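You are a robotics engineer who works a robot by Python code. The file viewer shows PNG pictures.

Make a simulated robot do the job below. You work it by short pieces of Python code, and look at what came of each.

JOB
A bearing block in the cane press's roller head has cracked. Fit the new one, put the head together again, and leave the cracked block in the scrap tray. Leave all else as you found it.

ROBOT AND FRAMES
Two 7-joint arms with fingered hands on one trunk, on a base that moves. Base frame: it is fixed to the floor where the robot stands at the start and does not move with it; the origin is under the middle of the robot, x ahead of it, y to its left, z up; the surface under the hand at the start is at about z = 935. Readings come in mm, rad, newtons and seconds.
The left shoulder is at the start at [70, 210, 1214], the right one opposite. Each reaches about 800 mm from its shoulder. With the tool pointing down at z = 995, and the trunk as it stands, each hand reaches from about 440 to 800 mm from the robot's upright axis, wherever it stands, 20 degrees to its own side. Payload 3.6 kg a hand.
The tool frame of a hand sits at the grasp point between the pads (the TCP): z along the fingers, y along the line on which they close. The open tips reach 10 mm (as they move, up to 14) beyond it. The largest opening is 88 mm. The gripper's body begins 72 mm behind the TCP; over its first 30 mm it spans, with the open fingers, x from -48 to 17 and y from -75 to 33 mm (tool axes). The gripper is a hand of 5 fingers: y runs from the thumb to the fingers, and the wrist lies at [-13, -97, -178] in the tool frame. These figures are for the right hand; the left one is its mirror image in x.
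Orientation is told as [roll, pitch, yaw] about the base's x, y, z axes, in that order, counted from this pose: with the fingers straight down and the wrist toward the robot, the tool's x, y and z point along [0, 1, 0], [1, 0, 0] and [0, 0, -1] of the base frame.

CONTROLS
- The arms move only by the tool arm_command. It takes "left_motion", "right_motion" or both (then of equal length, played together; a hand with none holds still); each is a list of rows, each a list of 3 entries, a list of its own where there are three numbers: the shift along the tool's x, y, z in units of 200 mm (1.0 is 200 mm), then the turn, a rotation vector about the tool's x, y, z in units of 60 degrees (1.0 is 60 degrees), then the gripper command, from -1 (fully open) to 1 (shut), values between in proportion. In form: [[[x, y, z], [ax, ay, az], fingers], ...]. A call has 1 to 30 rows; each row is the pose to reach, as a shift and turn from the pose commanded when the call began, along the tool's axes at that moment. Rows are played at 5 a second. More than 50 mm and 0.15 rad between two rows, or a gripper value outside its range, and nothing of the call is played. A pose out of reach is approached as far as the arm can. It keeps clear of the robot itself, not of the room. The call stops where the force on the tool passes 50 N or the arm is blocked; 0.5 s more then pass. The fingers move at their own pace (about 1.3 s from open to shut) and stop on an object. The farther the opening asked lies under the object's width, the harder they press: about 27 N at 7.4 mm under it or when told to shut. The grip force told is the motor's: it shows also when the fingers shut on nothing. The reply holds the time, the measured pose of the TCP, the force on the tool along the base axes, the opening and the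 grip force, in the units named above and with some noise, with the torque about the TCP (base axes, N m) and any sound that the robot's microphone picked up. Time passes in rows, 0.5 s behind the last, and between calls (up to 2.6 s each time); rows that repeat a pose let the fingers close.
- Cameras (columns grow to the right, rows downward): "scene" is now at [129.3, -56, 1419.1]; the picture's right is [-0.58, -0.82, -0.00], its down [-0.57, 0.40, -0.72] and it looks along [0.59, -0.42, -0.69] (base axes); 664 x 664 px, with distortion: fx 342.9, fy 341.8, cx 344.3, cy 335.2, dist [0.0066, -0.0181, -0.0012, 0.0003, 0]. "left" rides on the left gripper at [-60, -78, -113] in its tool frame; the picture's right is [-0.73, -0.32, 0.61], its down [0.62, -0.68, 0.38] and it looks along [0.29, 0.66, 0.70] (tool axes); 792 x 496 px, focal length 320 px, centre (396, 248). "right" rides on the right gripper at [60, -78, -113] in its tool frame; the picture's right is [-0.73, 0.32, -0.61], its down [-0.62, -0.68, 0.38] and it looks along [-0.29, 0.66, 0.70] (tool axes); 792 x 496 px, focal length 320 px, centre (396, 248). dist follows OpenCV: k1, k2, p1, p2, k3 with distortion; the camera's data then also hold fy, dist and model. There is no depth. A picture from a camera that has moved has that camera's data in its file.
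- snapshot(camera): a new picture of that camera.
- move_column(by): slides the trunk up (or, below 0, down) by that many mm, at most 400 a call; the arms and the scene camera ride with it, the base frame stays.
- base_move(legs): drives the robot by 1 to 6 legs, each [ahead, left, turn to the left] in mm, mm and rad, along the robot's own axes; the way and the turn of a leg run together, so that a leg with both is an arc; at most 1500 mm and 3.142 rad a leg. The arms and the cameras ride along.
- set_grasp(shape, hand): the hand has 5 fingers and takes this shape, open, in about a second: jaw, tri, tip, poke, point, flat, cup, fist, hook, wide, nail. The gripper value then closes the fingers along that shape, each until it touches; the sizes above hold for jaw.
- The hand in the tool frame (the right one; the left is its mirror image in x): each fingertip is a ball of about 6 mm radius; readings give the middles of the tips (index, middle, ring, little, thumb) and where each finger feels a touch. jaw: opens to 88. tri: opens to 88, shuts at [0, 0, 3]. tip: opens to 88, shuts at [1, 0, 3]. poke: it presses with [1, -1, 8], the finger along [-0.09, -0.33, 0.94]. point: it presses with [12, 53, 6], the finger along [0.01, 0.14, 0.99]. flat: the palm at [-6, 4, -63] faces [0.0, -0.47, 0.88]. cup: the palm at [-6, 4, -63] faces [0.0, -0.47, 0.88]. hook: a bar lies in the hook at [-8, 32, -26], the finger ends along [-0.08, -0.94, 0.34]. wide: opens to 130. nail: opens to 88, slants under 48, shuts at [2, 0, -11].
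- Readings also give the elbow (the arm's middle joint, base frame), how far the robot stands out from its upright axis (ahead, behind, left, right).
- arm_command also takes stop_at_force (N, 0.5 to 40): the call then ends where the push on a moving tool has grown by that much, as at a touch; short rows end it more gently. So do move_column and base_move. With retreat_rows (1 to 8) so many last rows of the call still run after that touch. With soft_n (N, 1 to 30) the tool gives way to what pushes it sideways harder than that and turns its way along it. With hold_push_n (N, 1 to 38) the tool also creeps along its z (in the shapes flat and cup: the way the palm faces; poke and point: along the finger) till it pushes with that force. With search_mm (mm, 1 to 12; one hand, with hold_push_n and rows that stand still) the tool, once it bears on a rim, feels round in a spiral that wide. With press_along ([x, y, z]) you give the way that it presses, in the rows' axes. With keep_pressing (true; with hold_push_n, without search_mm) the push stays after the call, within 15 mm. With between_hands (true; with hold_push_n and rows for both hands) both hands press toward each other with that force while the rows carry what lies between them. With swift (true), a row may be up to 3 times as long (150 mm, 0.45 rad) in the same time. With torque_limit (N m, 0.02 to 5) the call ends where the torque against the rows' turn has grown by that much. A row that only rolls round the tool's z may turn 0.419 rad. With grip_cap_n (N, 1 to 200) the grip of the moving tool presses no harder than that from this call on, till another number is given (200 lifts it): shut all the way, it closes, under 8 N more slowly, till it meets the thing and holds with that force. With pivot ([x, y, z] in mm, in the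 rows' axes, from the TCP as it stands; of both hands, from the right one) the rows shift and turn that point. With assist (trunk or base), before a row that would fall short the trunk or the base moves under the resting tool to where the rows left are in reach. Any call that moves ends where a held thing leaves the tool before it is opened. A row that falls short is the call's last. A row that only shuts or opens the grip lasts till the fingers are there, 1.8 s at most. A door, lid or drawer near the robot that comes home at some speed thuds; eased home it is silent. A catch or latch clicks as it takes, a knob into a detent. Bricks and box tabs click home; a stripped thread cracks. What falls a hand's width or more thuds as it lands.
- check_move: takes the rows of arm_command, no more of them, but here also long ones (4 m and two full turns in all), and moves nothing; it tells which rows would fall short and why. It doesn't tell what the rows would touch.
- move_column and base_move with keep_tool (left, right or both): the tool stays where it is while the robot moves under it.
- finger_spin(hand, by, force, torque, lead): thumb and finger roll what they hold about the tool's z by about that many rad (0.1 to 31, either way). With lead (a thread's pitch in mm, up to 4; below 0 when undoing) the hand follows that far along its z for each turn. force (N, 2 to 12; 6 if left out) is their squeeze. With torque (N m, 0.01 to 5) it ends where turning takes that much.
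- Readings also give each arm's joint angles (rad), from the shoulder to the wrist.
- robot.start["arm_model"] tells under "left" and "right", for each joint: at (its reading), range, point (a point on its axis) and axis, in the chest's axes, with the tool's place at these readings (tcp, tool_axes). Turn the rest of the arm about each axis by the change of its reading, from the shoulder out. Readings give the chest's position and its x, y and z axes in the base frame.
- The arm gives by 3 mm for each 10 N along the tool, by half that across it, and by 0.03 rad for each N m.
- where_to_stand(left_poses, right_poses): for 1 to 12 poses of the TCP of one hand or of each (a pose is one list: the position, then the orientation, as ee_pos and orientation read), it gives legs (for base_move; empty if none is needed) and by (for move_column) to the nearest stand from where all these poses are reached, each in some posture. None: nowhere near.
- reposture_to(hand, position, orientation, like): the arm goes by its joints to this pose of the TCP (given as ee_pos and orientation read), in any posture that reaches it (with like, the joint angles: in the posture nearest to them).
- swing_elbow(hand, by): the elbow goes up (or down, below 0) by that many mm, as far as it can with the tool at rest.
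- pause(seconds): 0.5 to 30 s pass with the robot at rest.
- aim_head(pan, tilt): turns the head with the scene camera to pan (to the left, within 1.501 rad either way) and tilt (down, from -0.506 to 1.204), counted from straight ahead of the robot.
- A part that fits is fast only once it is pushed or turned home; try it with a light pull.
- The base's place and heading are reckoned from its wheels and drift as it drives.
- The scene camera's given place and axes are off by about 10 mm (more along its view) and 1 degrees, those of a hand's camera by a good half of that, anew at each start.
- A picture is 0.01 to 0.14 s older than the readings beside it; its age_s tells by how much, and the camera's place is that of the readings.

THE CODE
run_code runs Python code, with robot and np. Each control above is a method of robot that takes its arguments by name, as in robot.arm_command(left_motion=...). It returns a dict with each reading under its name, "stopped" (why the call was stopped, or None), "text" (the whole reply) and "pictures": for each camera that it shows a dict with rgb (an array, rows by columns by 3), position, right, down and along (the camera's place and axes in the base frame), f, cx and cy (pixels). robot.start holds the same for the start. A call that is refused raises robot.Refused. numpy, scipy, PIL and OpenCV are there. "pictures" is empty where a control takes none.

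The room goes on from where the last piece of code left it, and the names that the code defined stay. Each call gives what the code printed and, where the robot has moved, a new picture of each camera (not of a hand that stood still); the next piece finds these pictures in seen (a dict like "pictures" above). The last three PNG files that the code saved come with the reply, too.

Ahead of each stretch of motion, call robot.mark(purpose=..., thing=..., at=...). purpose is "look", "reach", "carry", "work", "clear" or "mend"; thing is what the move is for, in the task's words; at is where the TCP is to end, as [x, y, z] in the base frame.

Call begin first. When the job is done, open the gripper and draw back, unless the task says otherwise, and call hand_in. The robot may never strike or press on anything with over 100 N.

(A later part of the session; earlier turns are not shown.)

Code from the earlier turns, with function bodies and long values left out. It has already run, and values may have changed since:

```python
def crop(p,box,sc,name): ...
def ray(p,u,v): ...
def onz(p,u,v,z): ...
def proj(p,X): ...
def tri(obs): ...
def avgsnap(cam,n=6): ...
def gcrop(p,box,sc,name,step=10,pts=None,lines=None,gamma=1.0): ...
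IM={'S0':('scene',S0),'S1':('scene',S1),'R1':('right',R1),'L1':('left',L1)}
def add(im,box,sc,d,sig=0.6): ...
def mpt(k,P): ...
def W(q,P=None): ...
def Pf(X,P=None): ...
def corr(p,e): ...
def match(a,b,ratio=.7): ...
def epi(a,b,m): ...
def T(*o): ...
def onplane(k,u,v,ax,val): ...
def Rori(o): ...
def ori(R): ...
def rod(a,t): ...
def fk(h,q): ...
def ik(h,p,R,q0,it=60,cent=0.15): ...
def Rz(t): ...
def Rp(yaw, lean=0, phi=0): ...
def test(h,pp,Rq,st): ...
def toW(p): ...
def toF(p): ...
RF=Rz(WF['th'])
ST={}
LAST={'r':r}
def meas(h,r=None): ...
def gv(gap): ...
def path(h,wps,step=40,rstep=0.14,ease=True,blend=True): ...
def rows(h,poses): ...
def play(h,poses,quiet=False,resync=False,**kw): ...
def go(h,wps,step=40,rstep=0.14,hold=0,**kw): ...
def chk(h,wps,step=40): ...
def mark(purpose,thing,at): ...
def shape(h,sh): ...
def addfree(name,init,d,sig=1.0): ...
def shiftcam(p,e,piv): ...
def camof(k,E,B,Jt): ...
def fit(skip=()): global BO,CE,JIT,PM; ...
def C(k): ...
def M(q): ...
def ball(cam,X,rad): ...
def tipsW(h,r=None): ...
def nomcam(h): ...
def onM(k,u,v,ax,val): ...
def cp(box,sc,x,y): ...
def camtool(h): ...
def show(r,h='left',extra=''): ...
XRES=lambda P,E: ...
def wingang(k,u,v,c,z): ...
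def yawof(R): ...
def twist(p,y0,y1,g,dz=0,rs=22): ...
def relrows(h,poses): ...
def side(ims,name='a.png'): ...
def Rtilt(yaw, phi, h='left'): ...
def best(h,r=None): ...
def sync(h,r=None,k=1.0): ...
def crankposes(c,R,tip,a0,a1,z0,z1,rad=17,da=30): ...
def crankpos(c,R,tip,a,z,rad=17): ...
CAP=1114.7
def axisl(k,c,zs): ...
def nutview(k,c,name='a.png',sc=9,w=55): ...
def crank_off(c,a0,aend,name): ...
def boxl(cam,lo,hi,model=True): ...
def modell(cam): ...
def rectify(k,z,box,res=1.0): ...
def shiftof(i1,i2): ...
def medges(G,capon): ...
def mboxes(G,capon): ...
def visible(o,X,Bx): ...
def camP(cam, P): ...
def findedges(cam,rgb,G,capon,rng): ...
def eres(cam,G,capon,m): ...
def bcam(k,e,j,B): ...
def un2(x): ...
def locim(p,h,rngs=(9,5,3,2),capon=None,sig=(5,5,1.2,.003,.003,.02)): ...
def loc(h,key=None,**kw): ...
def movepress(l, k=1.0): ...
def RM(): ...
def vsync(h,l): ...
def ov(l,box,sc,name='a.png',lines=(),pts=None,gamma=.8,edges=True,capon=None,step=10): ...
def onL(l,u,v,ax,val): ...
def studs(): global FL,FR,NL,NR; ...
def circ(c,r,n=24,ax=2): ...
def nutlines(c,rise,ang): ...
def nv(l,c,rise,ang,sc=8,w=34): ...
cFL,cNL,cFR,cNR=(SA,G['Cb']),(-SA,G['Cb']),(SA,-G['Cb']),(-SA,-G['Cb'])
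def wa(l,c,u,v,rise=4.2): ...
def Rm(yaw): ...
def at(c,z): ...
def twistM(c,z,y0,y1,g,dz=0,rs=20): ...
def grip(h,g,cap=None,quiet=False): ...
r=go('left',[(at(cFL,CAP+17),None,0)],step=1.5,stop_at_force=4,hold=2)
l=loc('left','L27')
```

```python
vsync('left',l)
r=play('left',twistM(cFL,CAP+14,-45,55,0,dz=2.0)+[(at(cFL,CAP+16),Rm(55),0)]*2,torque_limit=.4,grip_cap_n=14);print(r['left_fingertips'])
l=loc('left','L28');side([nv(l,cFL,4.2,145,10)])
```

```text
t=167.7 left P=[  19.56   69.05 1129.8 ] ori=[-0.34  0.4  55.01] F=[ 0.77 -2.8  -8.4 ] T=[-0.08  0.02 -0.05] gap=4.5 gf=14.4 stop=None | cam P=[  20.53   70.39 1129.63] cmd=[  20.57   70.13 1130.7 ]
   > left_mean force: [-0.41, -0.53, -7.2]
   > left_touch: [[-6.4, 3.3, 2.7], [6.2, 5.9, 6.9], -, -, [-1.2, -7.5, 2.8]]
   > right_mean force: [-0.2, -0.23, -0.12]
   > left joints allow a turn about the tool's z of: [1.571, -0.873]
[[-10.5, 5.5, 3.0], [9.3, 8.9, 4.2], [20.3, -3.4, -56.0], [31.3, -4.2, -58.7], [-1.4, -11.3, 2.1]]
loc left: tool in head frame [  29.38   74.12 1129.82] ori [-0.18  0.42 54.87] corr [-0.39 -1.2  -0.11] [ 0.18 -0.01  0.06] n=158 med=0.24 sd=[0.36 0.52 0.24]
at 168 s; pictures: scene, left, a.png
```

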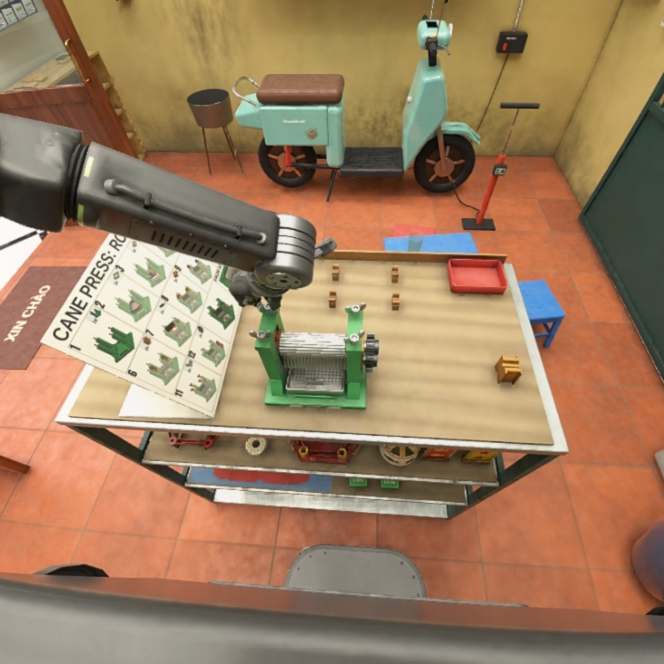

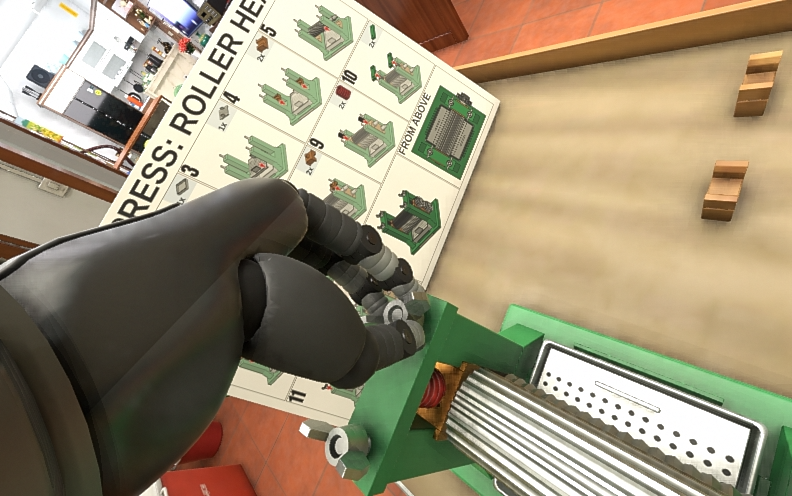

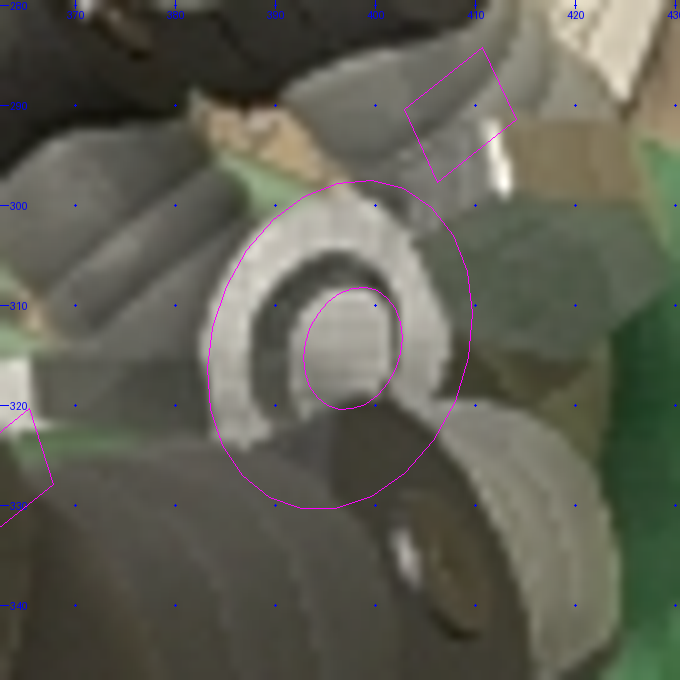

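```python
r=play('left',twistM(cFL,CAP+16,55,95,0,dz=0,rs=12)+[(at(cFL,CAP+16),Rm(95),0)]*2,torque_limit=.4);print(r['left_fingertips'],r['left_joint angles'])
l=loc('left','L29');side([nv(l,cFL,4.2,185,10)])
```

```text
t=169.6 left P=[  19.5    69.24 1130.  ] ori=[ 0.11  0.17 95.  ] F=[-1.32 -1.46 -7.6 ] T=[-0.06  0.06  0.  ] gap=4.6 gf=13.8 stop=None | cam P=[  19.87   71.68 1129.29] cmd=[  20.57   70.13 1130.7 ]
   > left_mean force: [-1.69, -0.67, -7.84]
   > left_touch: [[-5.7, 5.1, 4.0], [3.7, 8.2, 9.3], -, -, [0.4, -6.6, 2.2]]
   > right_mean force: [0.22, -0.18, 0.27]
   > left joints allow a turn about the tool's z of: [2.269, -0.175]
[[-8.9, 5.4, 3.1], [5.6, 9.7, 4.3], [20.3, -3.4, -56.0], [31.3, -4.2, -58.7], [-1.4, -11.3, 2.1]] [1.967, 0.18, -2.471, 1.569, 1.822, -1.408, 2.777]
loc left: tool in head frame [  31.58   72.   1134.43] ori [ 0.56 -0.3  94.33] corr [ 3.02 -5.88  3.78] [ 0.57  0.59 -0.43] n=178 med=0.28 sd=[0.43 0.8  0.49]
at 170 s; pictures: scene, left, a.png
```

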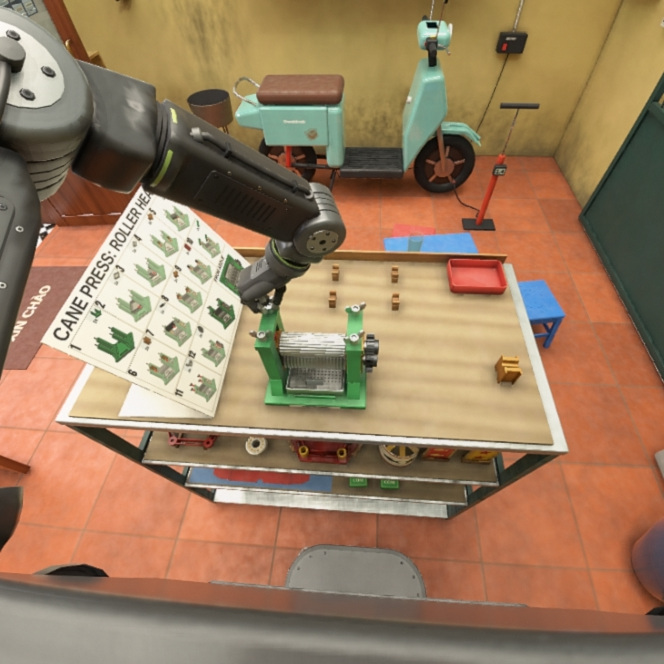

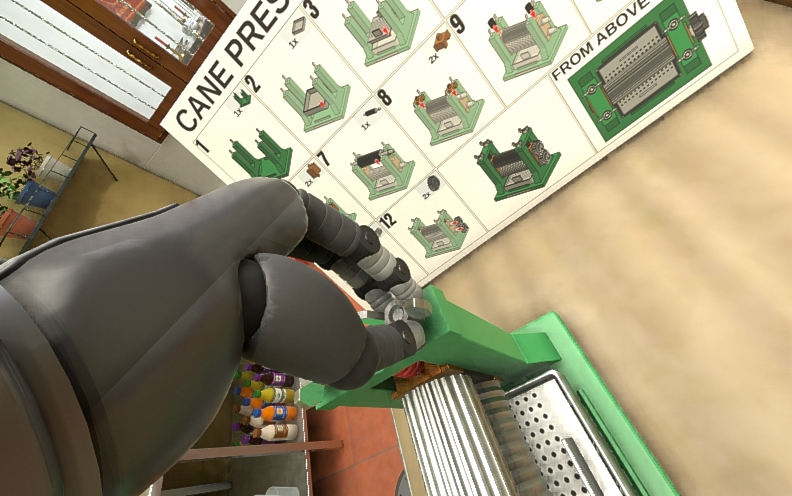

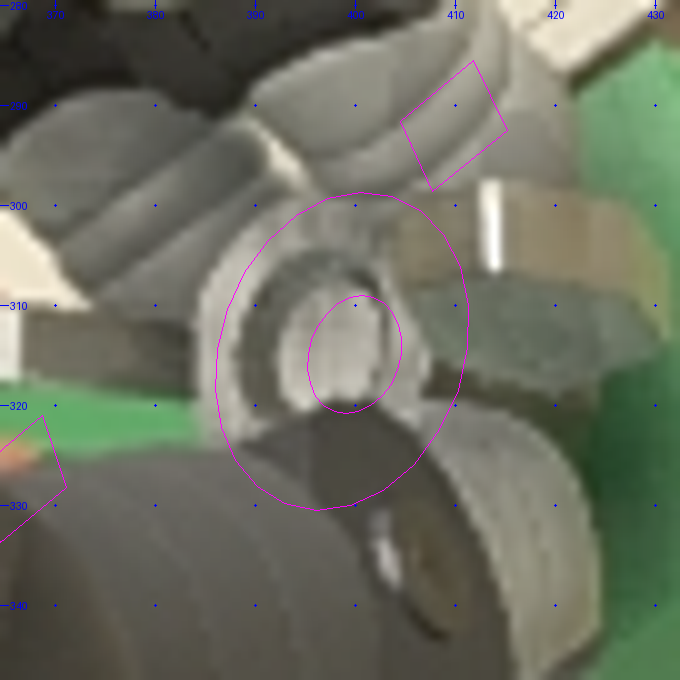

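```python
r=go('left',[(at(cFL,CAP+13.5),Rm(95),0)],quiet=True)
grip('left',46,quiet=True)
r=play('left',twistM(cFL,CAP+13.5,95,-115,46,dz=-1))
l=loc('left','L30');vsync('left',l)
side([nv(l,cFL,4.2,-25,10),nv(l,cNL,4.2,93,10)])
```

```text
t=175.1 left P=[  20.19   70.71 1130.  ] ori=[   0.17   -0.23 -114.76] F=[-0.54  0.04  0.1 ] T=[0.04 0.   0.03] gap=46.3 gf=0.0 stop=None | cam P=[  20.09   72.68 1129.23] cmd=[  20.57   70.13 1127.2 ]
   > left joints allow a turn about the tool's z of: [0.524, -1.047]
loc left: tool in head frame [  29.95   75.19 1128.94] ori [   0.1    -0.07 -115.  ] corr [ 0.39 -2.37 -0.07] [0.12 0.07 0.16] n=323 med=0.25 sd=[0.19 0.14 0.19]
at 175 s; pictures: scene, left, a.png
```

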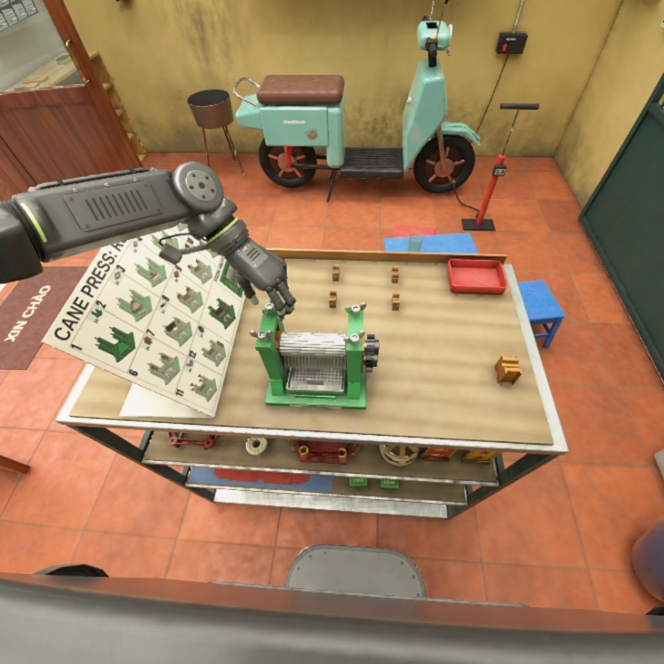

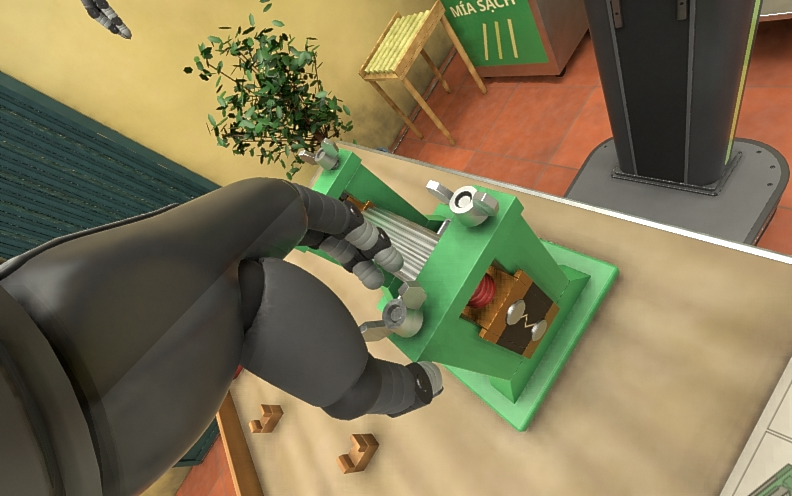

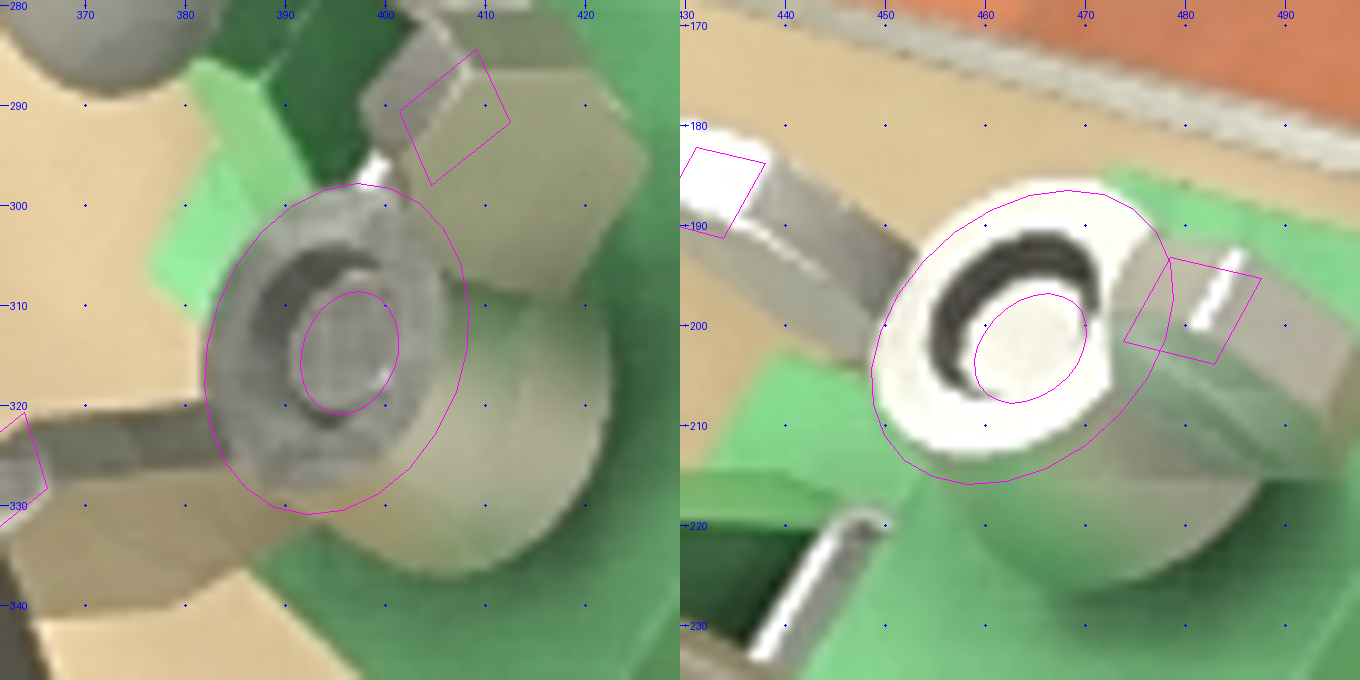

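```python
r=go('left',[(at(cFL,CAP+12.5),Rm(-107),34)],quiet=True)
r=grip('left',0,12)
r=play('left',twistM(cFL,CAP+12.5,-107,-20,0,dz=2.5)+[(at(cFL,CAP+15),Rm(-20),0)]*2,torque_limit=.4);print(r['left_fingertips'])
l=loc('left','L31');side([nv(l,cFL,4.2,70,10)])
```

```text
t=177.7 left P=[  19.34   71.08 1125.9 ] ori=[  -0.06   -0.29 -106.91] F=[-0.03 -1.58  0.9 ] T=[-0.03  0.02 -0.04] gap=9.0 gf=8.5 stop=None | cam P=[  20.04   72.6  1127.33] cmd=[  20.57   70.13 1127.2 ]
   > left_mean force: [-0.26, -0.07, -0.07]
   > left_touch: [[-5.2, 4.5, 4.2], [6.4, 5.7, 4.5], -, -, [0.0, -8.2, 3.1]]
   > right_mean force: [-0.18, -0.02, 0.12]
   > left joints allow a turn about the tool's z of: [0.698, -0.873]
[[-8.3, 7.1, 2.9], [8.3, 9.3, 3.1], [20.9, -5.8, -49.2], [29.9, -6.1, -53.8], [0.1, -11.7, 1.7]]
t=179.8 left P=[  20.48   71.12 1128.4 ] ori=[ -0.17  -0.11 -19.76] F=[-1.01 -1.47 -2.  ] T=[-0.02 -0.02 -0.07] gap=6.7 gf=12.7 stop=None | cam P=[  20.71   71.04 1128.7 ] cmd=[  20.57   70.13 1129.7 ]
   > left_mean force: [-0.69, -1.29, -2.83]
   > left_touch: [[-5.4, 5.0, 3.8], [6.5, 6.4, 4.4], -, -, [1.1, -6.9, 1.3]]
   > right_mean force: [-0.03, 0.01, 0.01]
   > left joints allow a turn about the tool's z of: [0.349, -2.269]
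[[-8.1, 6.8, 2.6], [8.1, 9.6, 4.1], [20.6, -4.2, -55.2], [31.4, -3.4, -59.1], [0.8, -10.5, 1.9]]
loc left: tool in head frame [  29.72   74.41 1127.91] ori [ -0.04  -0.17 -19.76] corr [-0.44 -1.85 -1.07] [ 0.1  -0.15  0.3 ] n=290 med=0.53 sd=[0.13 0.21 0.1 ]
at 180 s; pictures: scene, left, a.png
```

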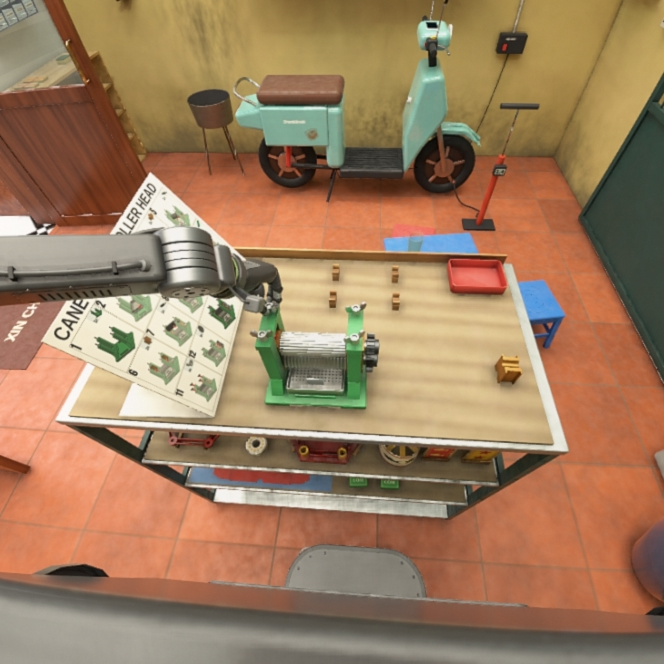

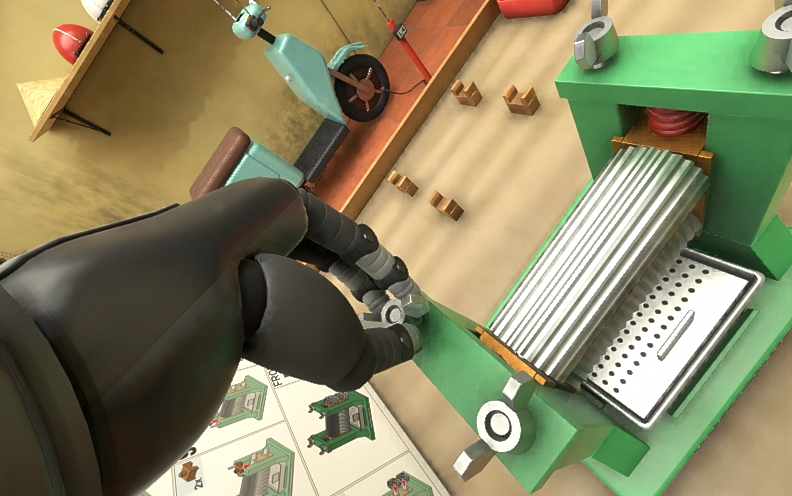

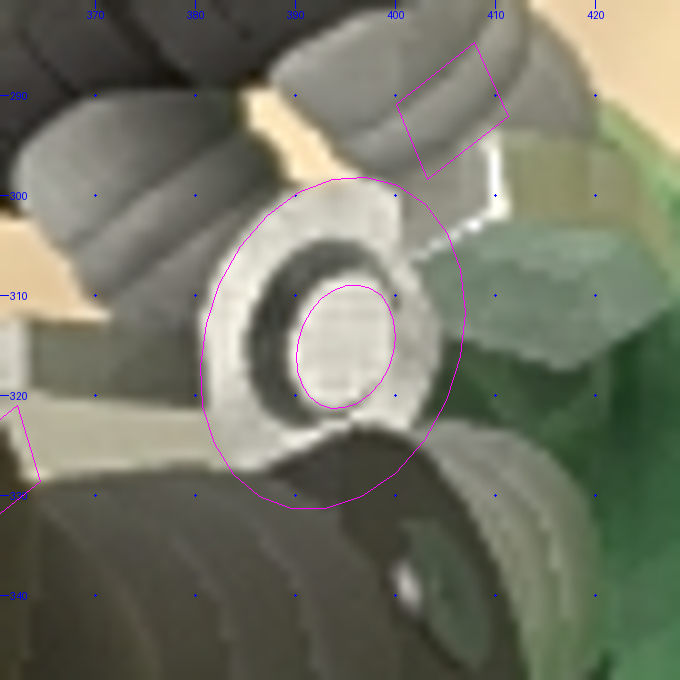

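```python
r=play('left',twistM(cFL,CAP+15,-20,73,0,dz=.4)+[(at(cFL,CAP+15.4),Rm(73),0)]*2,torque_limit=.4);print(r['left_fingertips'])
l=loc('left','L32',sig=(2,2,.8,.002,.002,.006));side([gcrop(IM[k][1],(365,285,425,345),9,None,gamma=.8) for k in ('L27','L31','L32')])
```

```text
t=181.8 left P=[  20.42   69.32 1128.7 ] ori=[-0.29  0.11 73.12] F=[-0.11  0.7   0.4 ] T=[ 0.    0.02 -0.04] gap=8.1 gf=8.4 stop=None | cam P=[  19.45   72.43 1129.01] cmd=[  20.57   70.13 1130.1 ]
   > left_mean force: [-0.03, 1.24, -0.51]
   > left_touch: [[-5.1, 4.6, 3.8], [5.6, 6.0, 4.0], -, -, [-0.5, -7.7, 3.5]]
   > right_mean force: [-0.24, 0.06, -0.15]
   > left joints allow a turn about the tool's z of: [1.745, -0.524]
[[-8.5, 7.9, 3.3], [8.3, 7.5, 2.8], [21.4, -3.3, -55.0], [31.4, -3.4, -59.1], [-0.6, -11.9, 2.0]]
loc left: tool in head frame [  29.45   73.75 1130.64] ori [-0.02 -0.14 72.68] corr [ 0.28 -4.23  0.99] [ 0.41  0.01 -0.26] n=186 med=0.27 sd=[0.37 0.63 0.31]
at 182 s; pictures: scene, left, a.png
```

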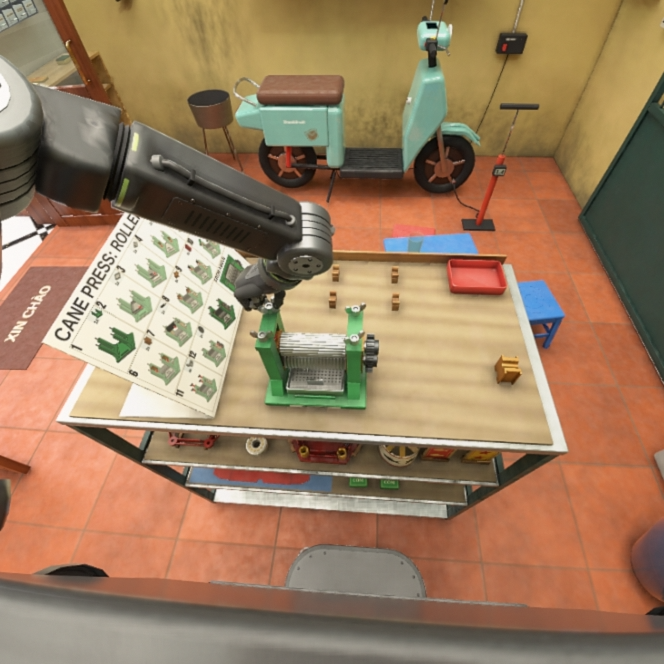

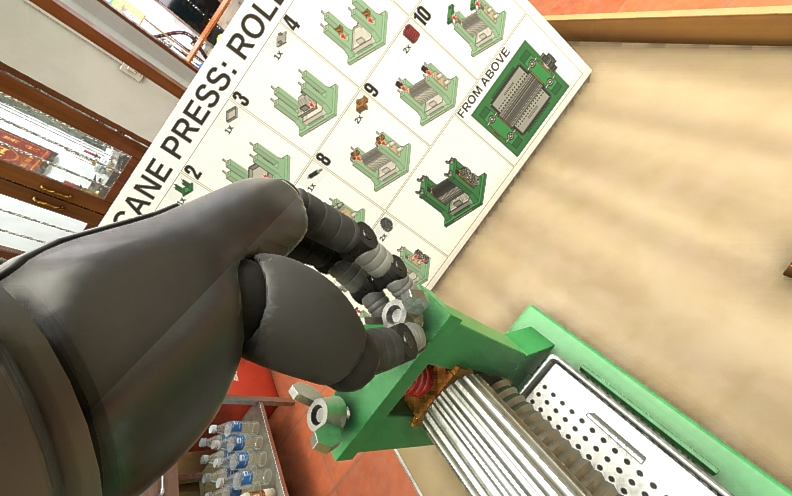

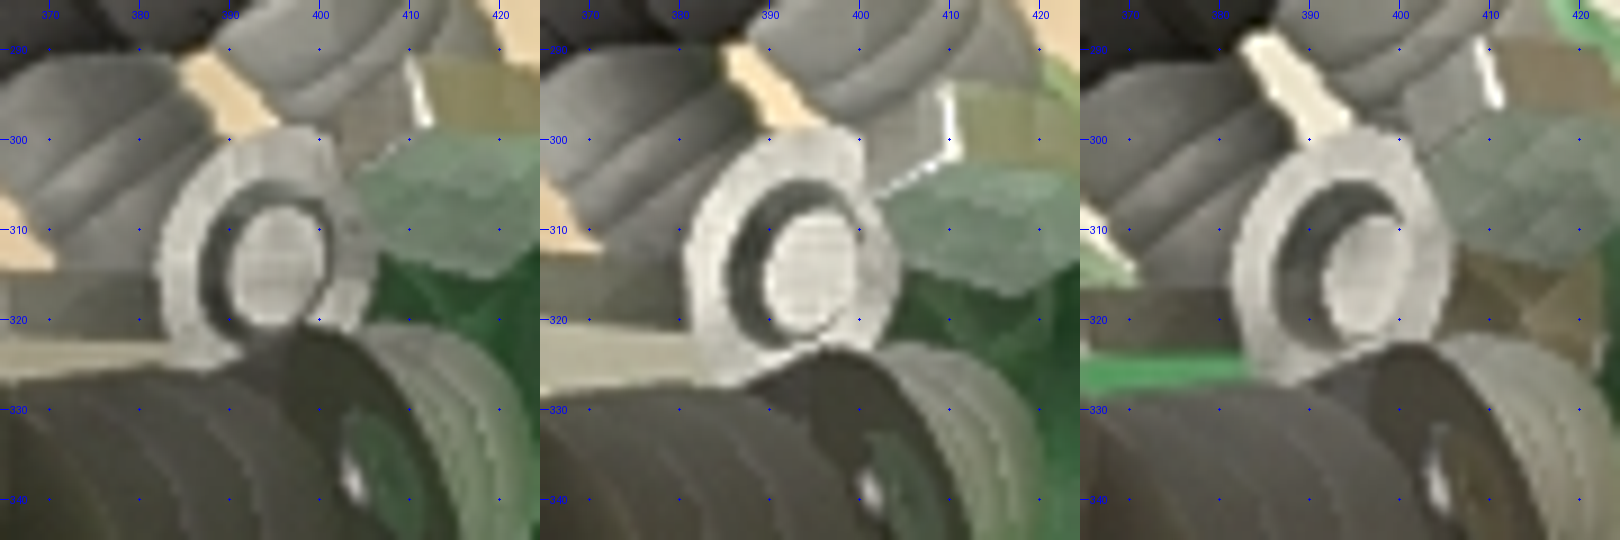

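```python
NUT={'FL':np.array([-42,147.]),'NL':np.array([-92,143.])}
mark('carry','wing nut, far left',[*NUT['FL'],958])
r=go('left',[(at(cFL,CAP+32),Rm(70),0)],step=4,stop_at_force=7);print(r['left_fingertips'])
if not r['stopped']:
    chk('left',[(at(cFL,CAP+45),Rm(50),0),((*NUT['FL'],CAP+45),Rp(-45),0),((*NUT['FL'],990),Rp(-45),0)])
    l=loc('left','L33');gcrop(l['rgb'],(330,240,490,390),7,'a.png',gamma=.8)
```

```text
t=183.6 left P=[  21.91   69.58 1146.1 ] ori=[-0.06  0.06 70.08] F=[ 0.22 -0.35 -1.1 ] T=[0.04 0.02 0.01] gap=7.3 gf=8.0 stop=None | cam P=[  21.06   71.32 1144.47] cmd=[  20.57   70.13 1146.7 ]
   > left_touch: [[-4.8, 5.3, 3.5], [4.7, 4.9, 3.6], -, -, [-0.1, -8.0, 3.3]]
   > left joints allow a turn about the tool's z of: [1.745, -0.524]
[[-7.1, 8.5, 3.2], [8.3, 7.5, 2.8], [21.4, -3.3, -55.0], [31.4, -3.4, -59.1], [0.0, -12.1, 2.1]]
every row is in reach
left fingertips at the last pose, as now bent (base frame): [[522.0, -40.0, 986.0], [535.0, -34.0, 986.0], [542.0, -18.0, 1044.0], [550.0, -12.0, 1048.0], [519.0, -19.0, 987.0]]
loc left: tool in head frame [  28.83   73.4  1146.73] ori [-0.05 -0.07 69.72] corr [-2.01 -3.08  1.92] [ 0.26 -0.12 -0.13] n=194 med=0.26 sd=[0.45 0.6  0.34]
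at 184 s; pictures: scene, left, a.png
```

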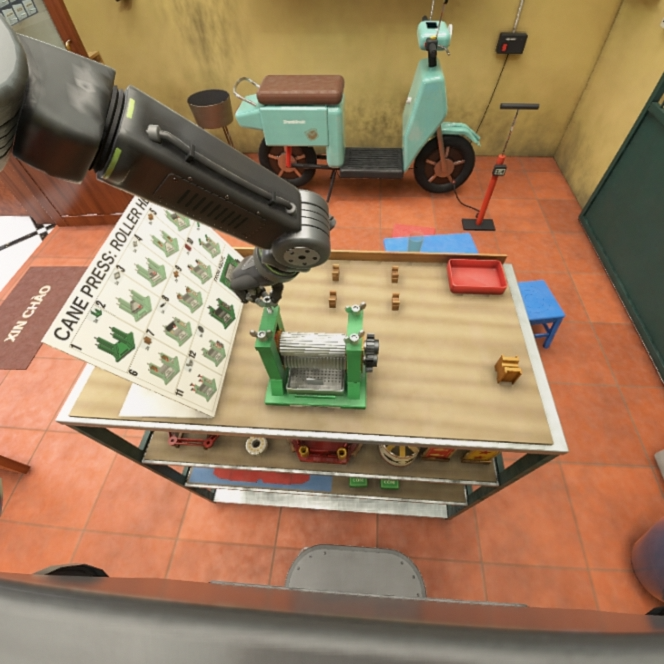

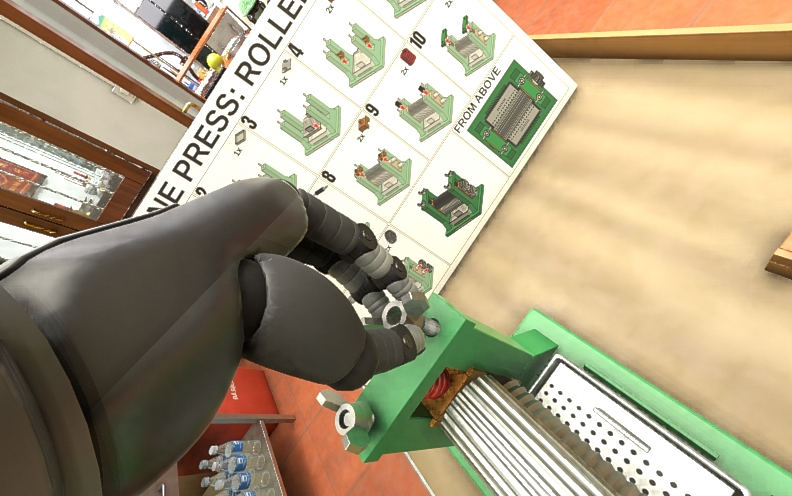

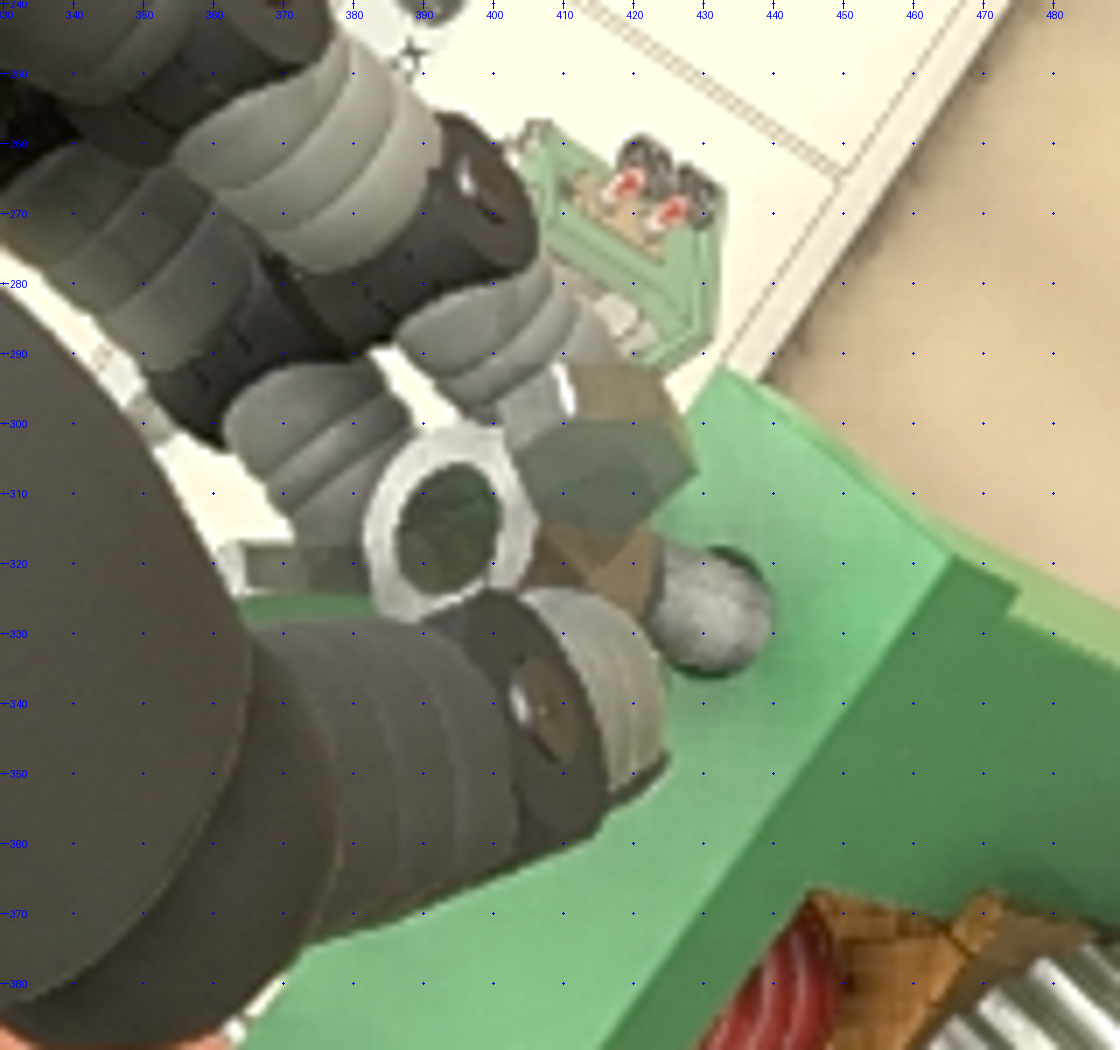

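```python
def TW(*o):
    X,e=tri([(C(k),u,v) for k,u,v in o]); return toF(X),e
sTL=TW(('S1',249,316),('S2',39,342),('L29',161,122),('L6',131,171));sTR=TW(('S1',362,221),('S2',152,173),('L1',275,141))
sBR=TW(('S2',252,266),('L29',753,50),('L32',592,72),('L1',468,184),('L25',289,428));sBL=TW(('S1',360,476),('S2',213,417),('L11',612,351),('L7',757,346))
for x in (sTL,sTR,sBR,sBL): print(x)
SH=np.array([sTL[0],sTR[0],sBR[0],sBL[0]]);shn=np.cross(SH[2]-SH[3],SH[0]-SH[3]);shn/=np.linalg.norm(shn);shn*=np.sign(shn[2]);print(shn)
ZT=948.
HS=np.array([[15,12,-72,24],[15,-20,-95,32],[13,-50,-120,32],[13,-75,-148,35],[13,-97,-178,48],[-5,-45,-65,17],[0,-35,-35,11],[-60,-78,-113,20],[-66,-92,-128,24],[-30,-88,-140,15],[36,10,-70,14],[-5,30,-40,12],[30,30,-40,12]],float)
def dbox(X,lo,hi): return np.linalg.norm(np.maximum(0,np.maximum(np.array(lo)-X,X-np.array(hi))),axis=-1)
def armq(h,p,R,q0=None):
    r=LAST['r'];CA=np.array(r['chest axes']);pc=CA@(toW(p)-np.array(r['chest position']));q,e,mg,Pn=ik(h,pc,CA@RF@R,r[h+'_joint angles'] if q0 is None else q0,30,0.03)
    return q,e,mg,toF(np.array(r['chest position'])+Pn@CA)
def clear(h,p,R,arm=True,label=''):
    S=HS.copy()
    if h=='right': S[:,0]*=-1
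    X=np.array(p)+S[:,:3]@R.T;rad=S[:,3];txt=''
    if arm:
        q,e,mg,Pn=armq(h,np.array(p,float),R);X=np.vstack([X]+[Pn[5]+(Pn[3]-Pn[5])*t for t in (.25,.5,.75,1)]);rad=np.r_[rad,[50]*4];txt=f' ikerr {e:.1f} margin {mg:.2f} elbow {Pn[3].round()}'
    e1=SH[2]-SH[3];e2=SH[0]-SH[3];uv=np.linalg.lstsq(np.stack([e1,e2],1),(X-SH[3]).T,rcond=None)[0].T.clip(0,1)
    ds=np.linalg.norm(X-SH[3]-uv@np.stack([e1,e2]),axis=1)-rad
    Q=Pf(toW(X));dp=np.min([dbox(Q,lo,hi) for lo,hi in [([-45,62,948],[45,92,1115]),([-45,-92,948],[45,-62,1115]),([-35,70,1100],[35,80,1129]),([-35,-80,1100],[35,-70,1129]),([-25,-122,985],[25,92,1083]),([-75,-100,948],[75,100,975])]],0)-rad
    dt=X[:,2]-rad-ZT
    print(f"{label} sheet {ds.min():.0f}(#{ds.argmin()}) head {dp.min():.0f}(#{dp.argmin()}) table {dt.min():.0f}(#{dt.argmin()})"+txt)
for nm,p_,y in [('FL',(-42,147,958),-45),('FL',(-42,147,1040),-45),('NL',(-92,143,958),-45),('cap',(20,138,958),-60),('spring',(95,150,960),-50),('top',(145,135,980),-35),('top',(145,135,1060),-35)]: clear('left',p_,Rp(y),label=nm)
```

```text
(array([-121.67,  341.35, 1207.94]), array([1.34, 1.38, 0.97, 0.68]))
(array([ 297.13,  354.48, 1207.39]), array([2.35, 3.76, 1.47]))
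(array([299.84, 204.12, 951.97]), array([0.77, 0.77, 2.06, 1.03, 2.07]))
(array([-116.29,  190.27,  951.03]), array([1.72, 1.39, 0.76, 1.02]))
[ 0.03 -0.86  0.51]
FL sheet 16(#4) head 23(#11) table 34(#6) ikerr 0.0 margin 0.05 elbow [-224.  344. 1373.]
FL sheet 58(#4) head 23(#11) table 116(#6) ikerr 169.3 margin 0.00 elbow [-243.  355. 1454.]
NL sheet 27(#4) head 21(#11) table 34(#6) ikerr 0.0 margin 0.05 elbow [-252.  365. 1370.]
cap sheet 16(#4) head 10(#11) table 34(#6) ikerr 0.0 margin 0.28 elbow [-199.  317. 1347.]
spring sheet 15(#4) head 47(#11) table 36(#6) ikerr 0.0 margin 0.28 elbow [-170.  275. 1335.]
top sheet 53(#4) head 22(#8) table 56(#6) ikerr 0.0 margin 0.05 elbow [-142.  232. 1354.]
top sheet 93(#4) head 53(#7) table 136(#6) ikerr 25.1 margin 0.00 elbow [-148.  249. 1424.]
at 184 s; pictures: none, as the robot has not moved
```

```python
r=go('left',[(at(cFL,CAP+45),Rm(50),0),((NUT['FL'][0],NUT['FL'][1]-5,CAP+40),Rp(-42),0),((*NUT['FL'],1080),Rp(-45),0),((*NUT['FL'],978),Rp(-45),0)],step=40)
sync('left',k=.6)
r=go('left',[((*NUT['FL'],940),Rp(-45),0)],step=2.5,stop_at_force=4.5);print(r['left_fingertips'])
l=loc('left','L34');gcrop(l['rgb'],(330,240,490,390),7,'a.png',gamma=.8)
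```

```text
t=188.4 left P=[-42.09 147.59 977.1 ] ori=[ -0.11  -0.29 -45.31] F=[ 0.41 -0.29  0.  ] T=[ 0.01 -0.02  0.  ] gap=7.2 gf=8.4 stop=None | cam P=[-41.54 150.3  977.94] cmd=[-42. 147. 978.]
   > left_touch: [[-5.0, 4.7, 2.6], [4.9, 5.8, 4.1], -, -, [0.1, -7.5, 2.6]]
   > left joints allow a turn about the tool's z of: [0.0, -1.396]
t=191.5 left P=[-41.45 148.21 953.9 ] ori=[  0.    -0.17 -45.43] F=[-0.11  1.01 -0.6 ] T=[-0.03  0.02  0.01] gap=7.1 gf=11.5 stop=stopped in row 13 (left hand): the force on the tool changed by as much as was asked; the commanded pose now lies on the row's line, as far along as the tool got | cam P=[-39.52 147.55 952.73] cmd=[-40.48 147.88 953.32]
   > left_touch: [[-4.9, 5.3, 3.8], [4.1, 6.5, 5.4], -, -, [0.3, -8.4, 3.6]]
   > left joints allow a turn about the tool's z of: [0.0, -1.396]
   > stopped in row 13 (left hand): the force on the tool changed by as much as was asked; the commanded pose now lies on the row's line, as far along as the tool got
[[-8.0, 6.7, 2.9], [6.9, 8.5, 3.3], [21.4, -3.3, -55.0], [31.4, -3.4, -59.1], [0.3, -11.0, 2.4]]
loc left: tool in head frame [-30.23 151.41 953.64] ori [ -0.36  -0.31 -45.33] corr [-0.45 -1.39  1.1 ] [-0.22  0.14  0.38] n=82 med=0.20 sd=[0.48 0.68 0.79]
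at 192 s; pictures: scene, left, a.png
```

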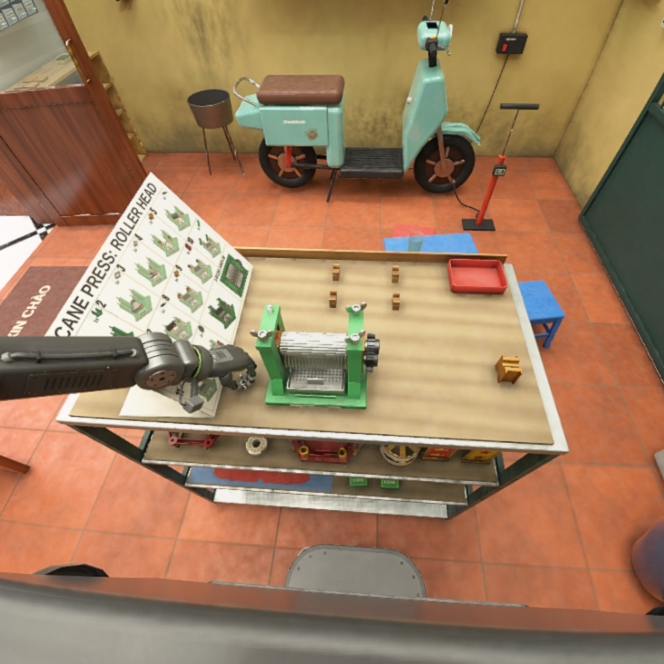

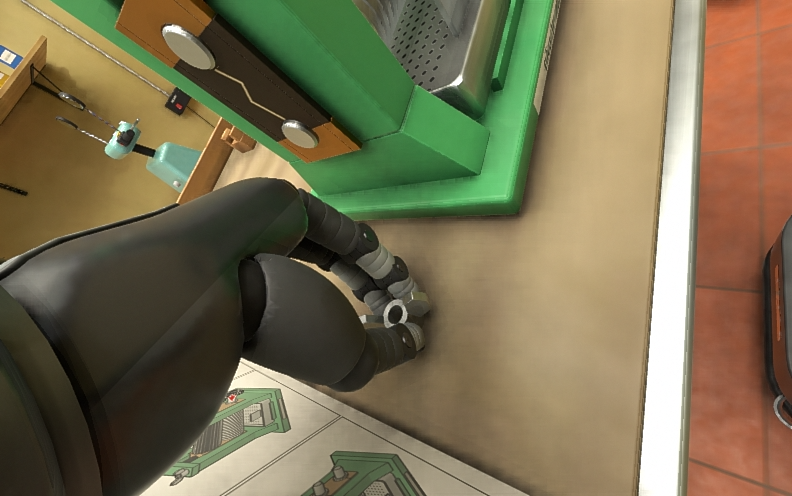

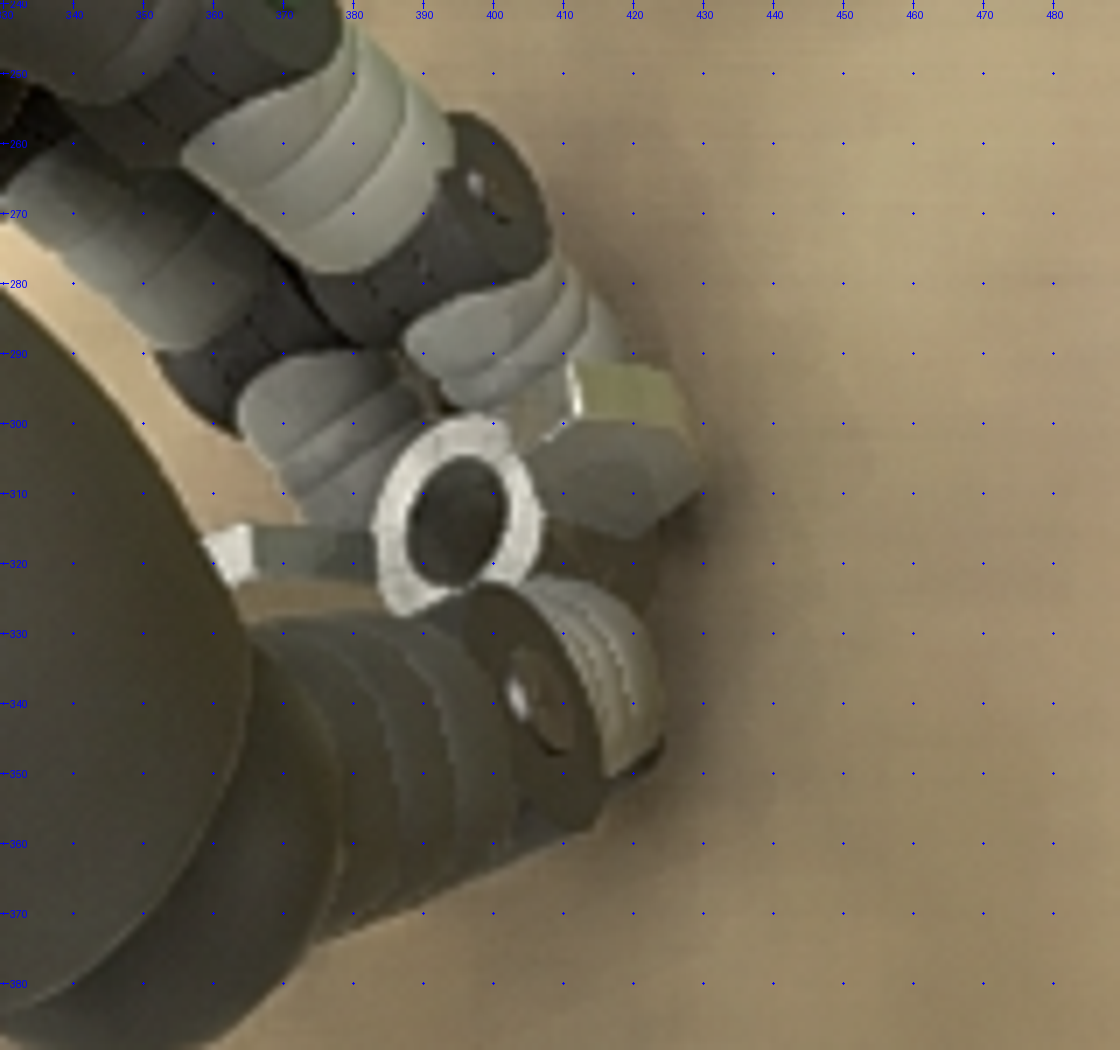

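```python
ZT=943.5
REC={}
def rec(name,h): REC[name]=dict(p=ST[h]['p'].copy(),R=ST[h]['R'].copy(),h=h,best=best(h))
rec('nutFL','left')
mark('clear','wing nut, far left',[*NUT['FL'],1000])
r=go('left',[(ST['left']['p']+[0,0,.8],None,24)],quiet=True);grip('left',30,quiet=True)
r=go('left',[((*ST['left']['p'][:2],990),None,34)],step=20,quiet=True)
IM['L35']=('left',avgsnap('left',1));gcrop(IM['L35'][1],(360,260,520,410),6,'b.png',gamma=.8)
mark('reach','wing nut, near left',at(cNL,CAP+12.5))
r=go('left',[((-42,144,1150),Rp(-40),34),(at(cNL,CAP+42),Rm(3),34)],step=45)
l=loc('left','L36');vsync('left',l)
side([nv(l,cNL,4.5,93,10)])
```

```text
t=197.7 left P=[ -41.09   67.94 1157.5 ] ori=[0.29 0.   3.39] F=[ 0.29  0.41 -1.1 ] T=[ 0.01  0.03 -0.01] gap=31.9 gf=0.0 stop=None | cam P=[ -40.     67.95 1156.97] cmd=[ -39.22   69.65 1156.7 ]
   > left joints allow a turn about the tool's z of: [2.967, -1.92]
loc left: tool in head frame [ -31.3    72.39 1157.07] ori [ 0.39 -0.05  3.24] corr [-0.74 -0.98 -0.2 ] [ 0.15 -0.11  0.06] n=390 med=0.41 sd=[0.18 0.2  0.12]
at 198 s; pictures: scene, left, b.png, a.png
```

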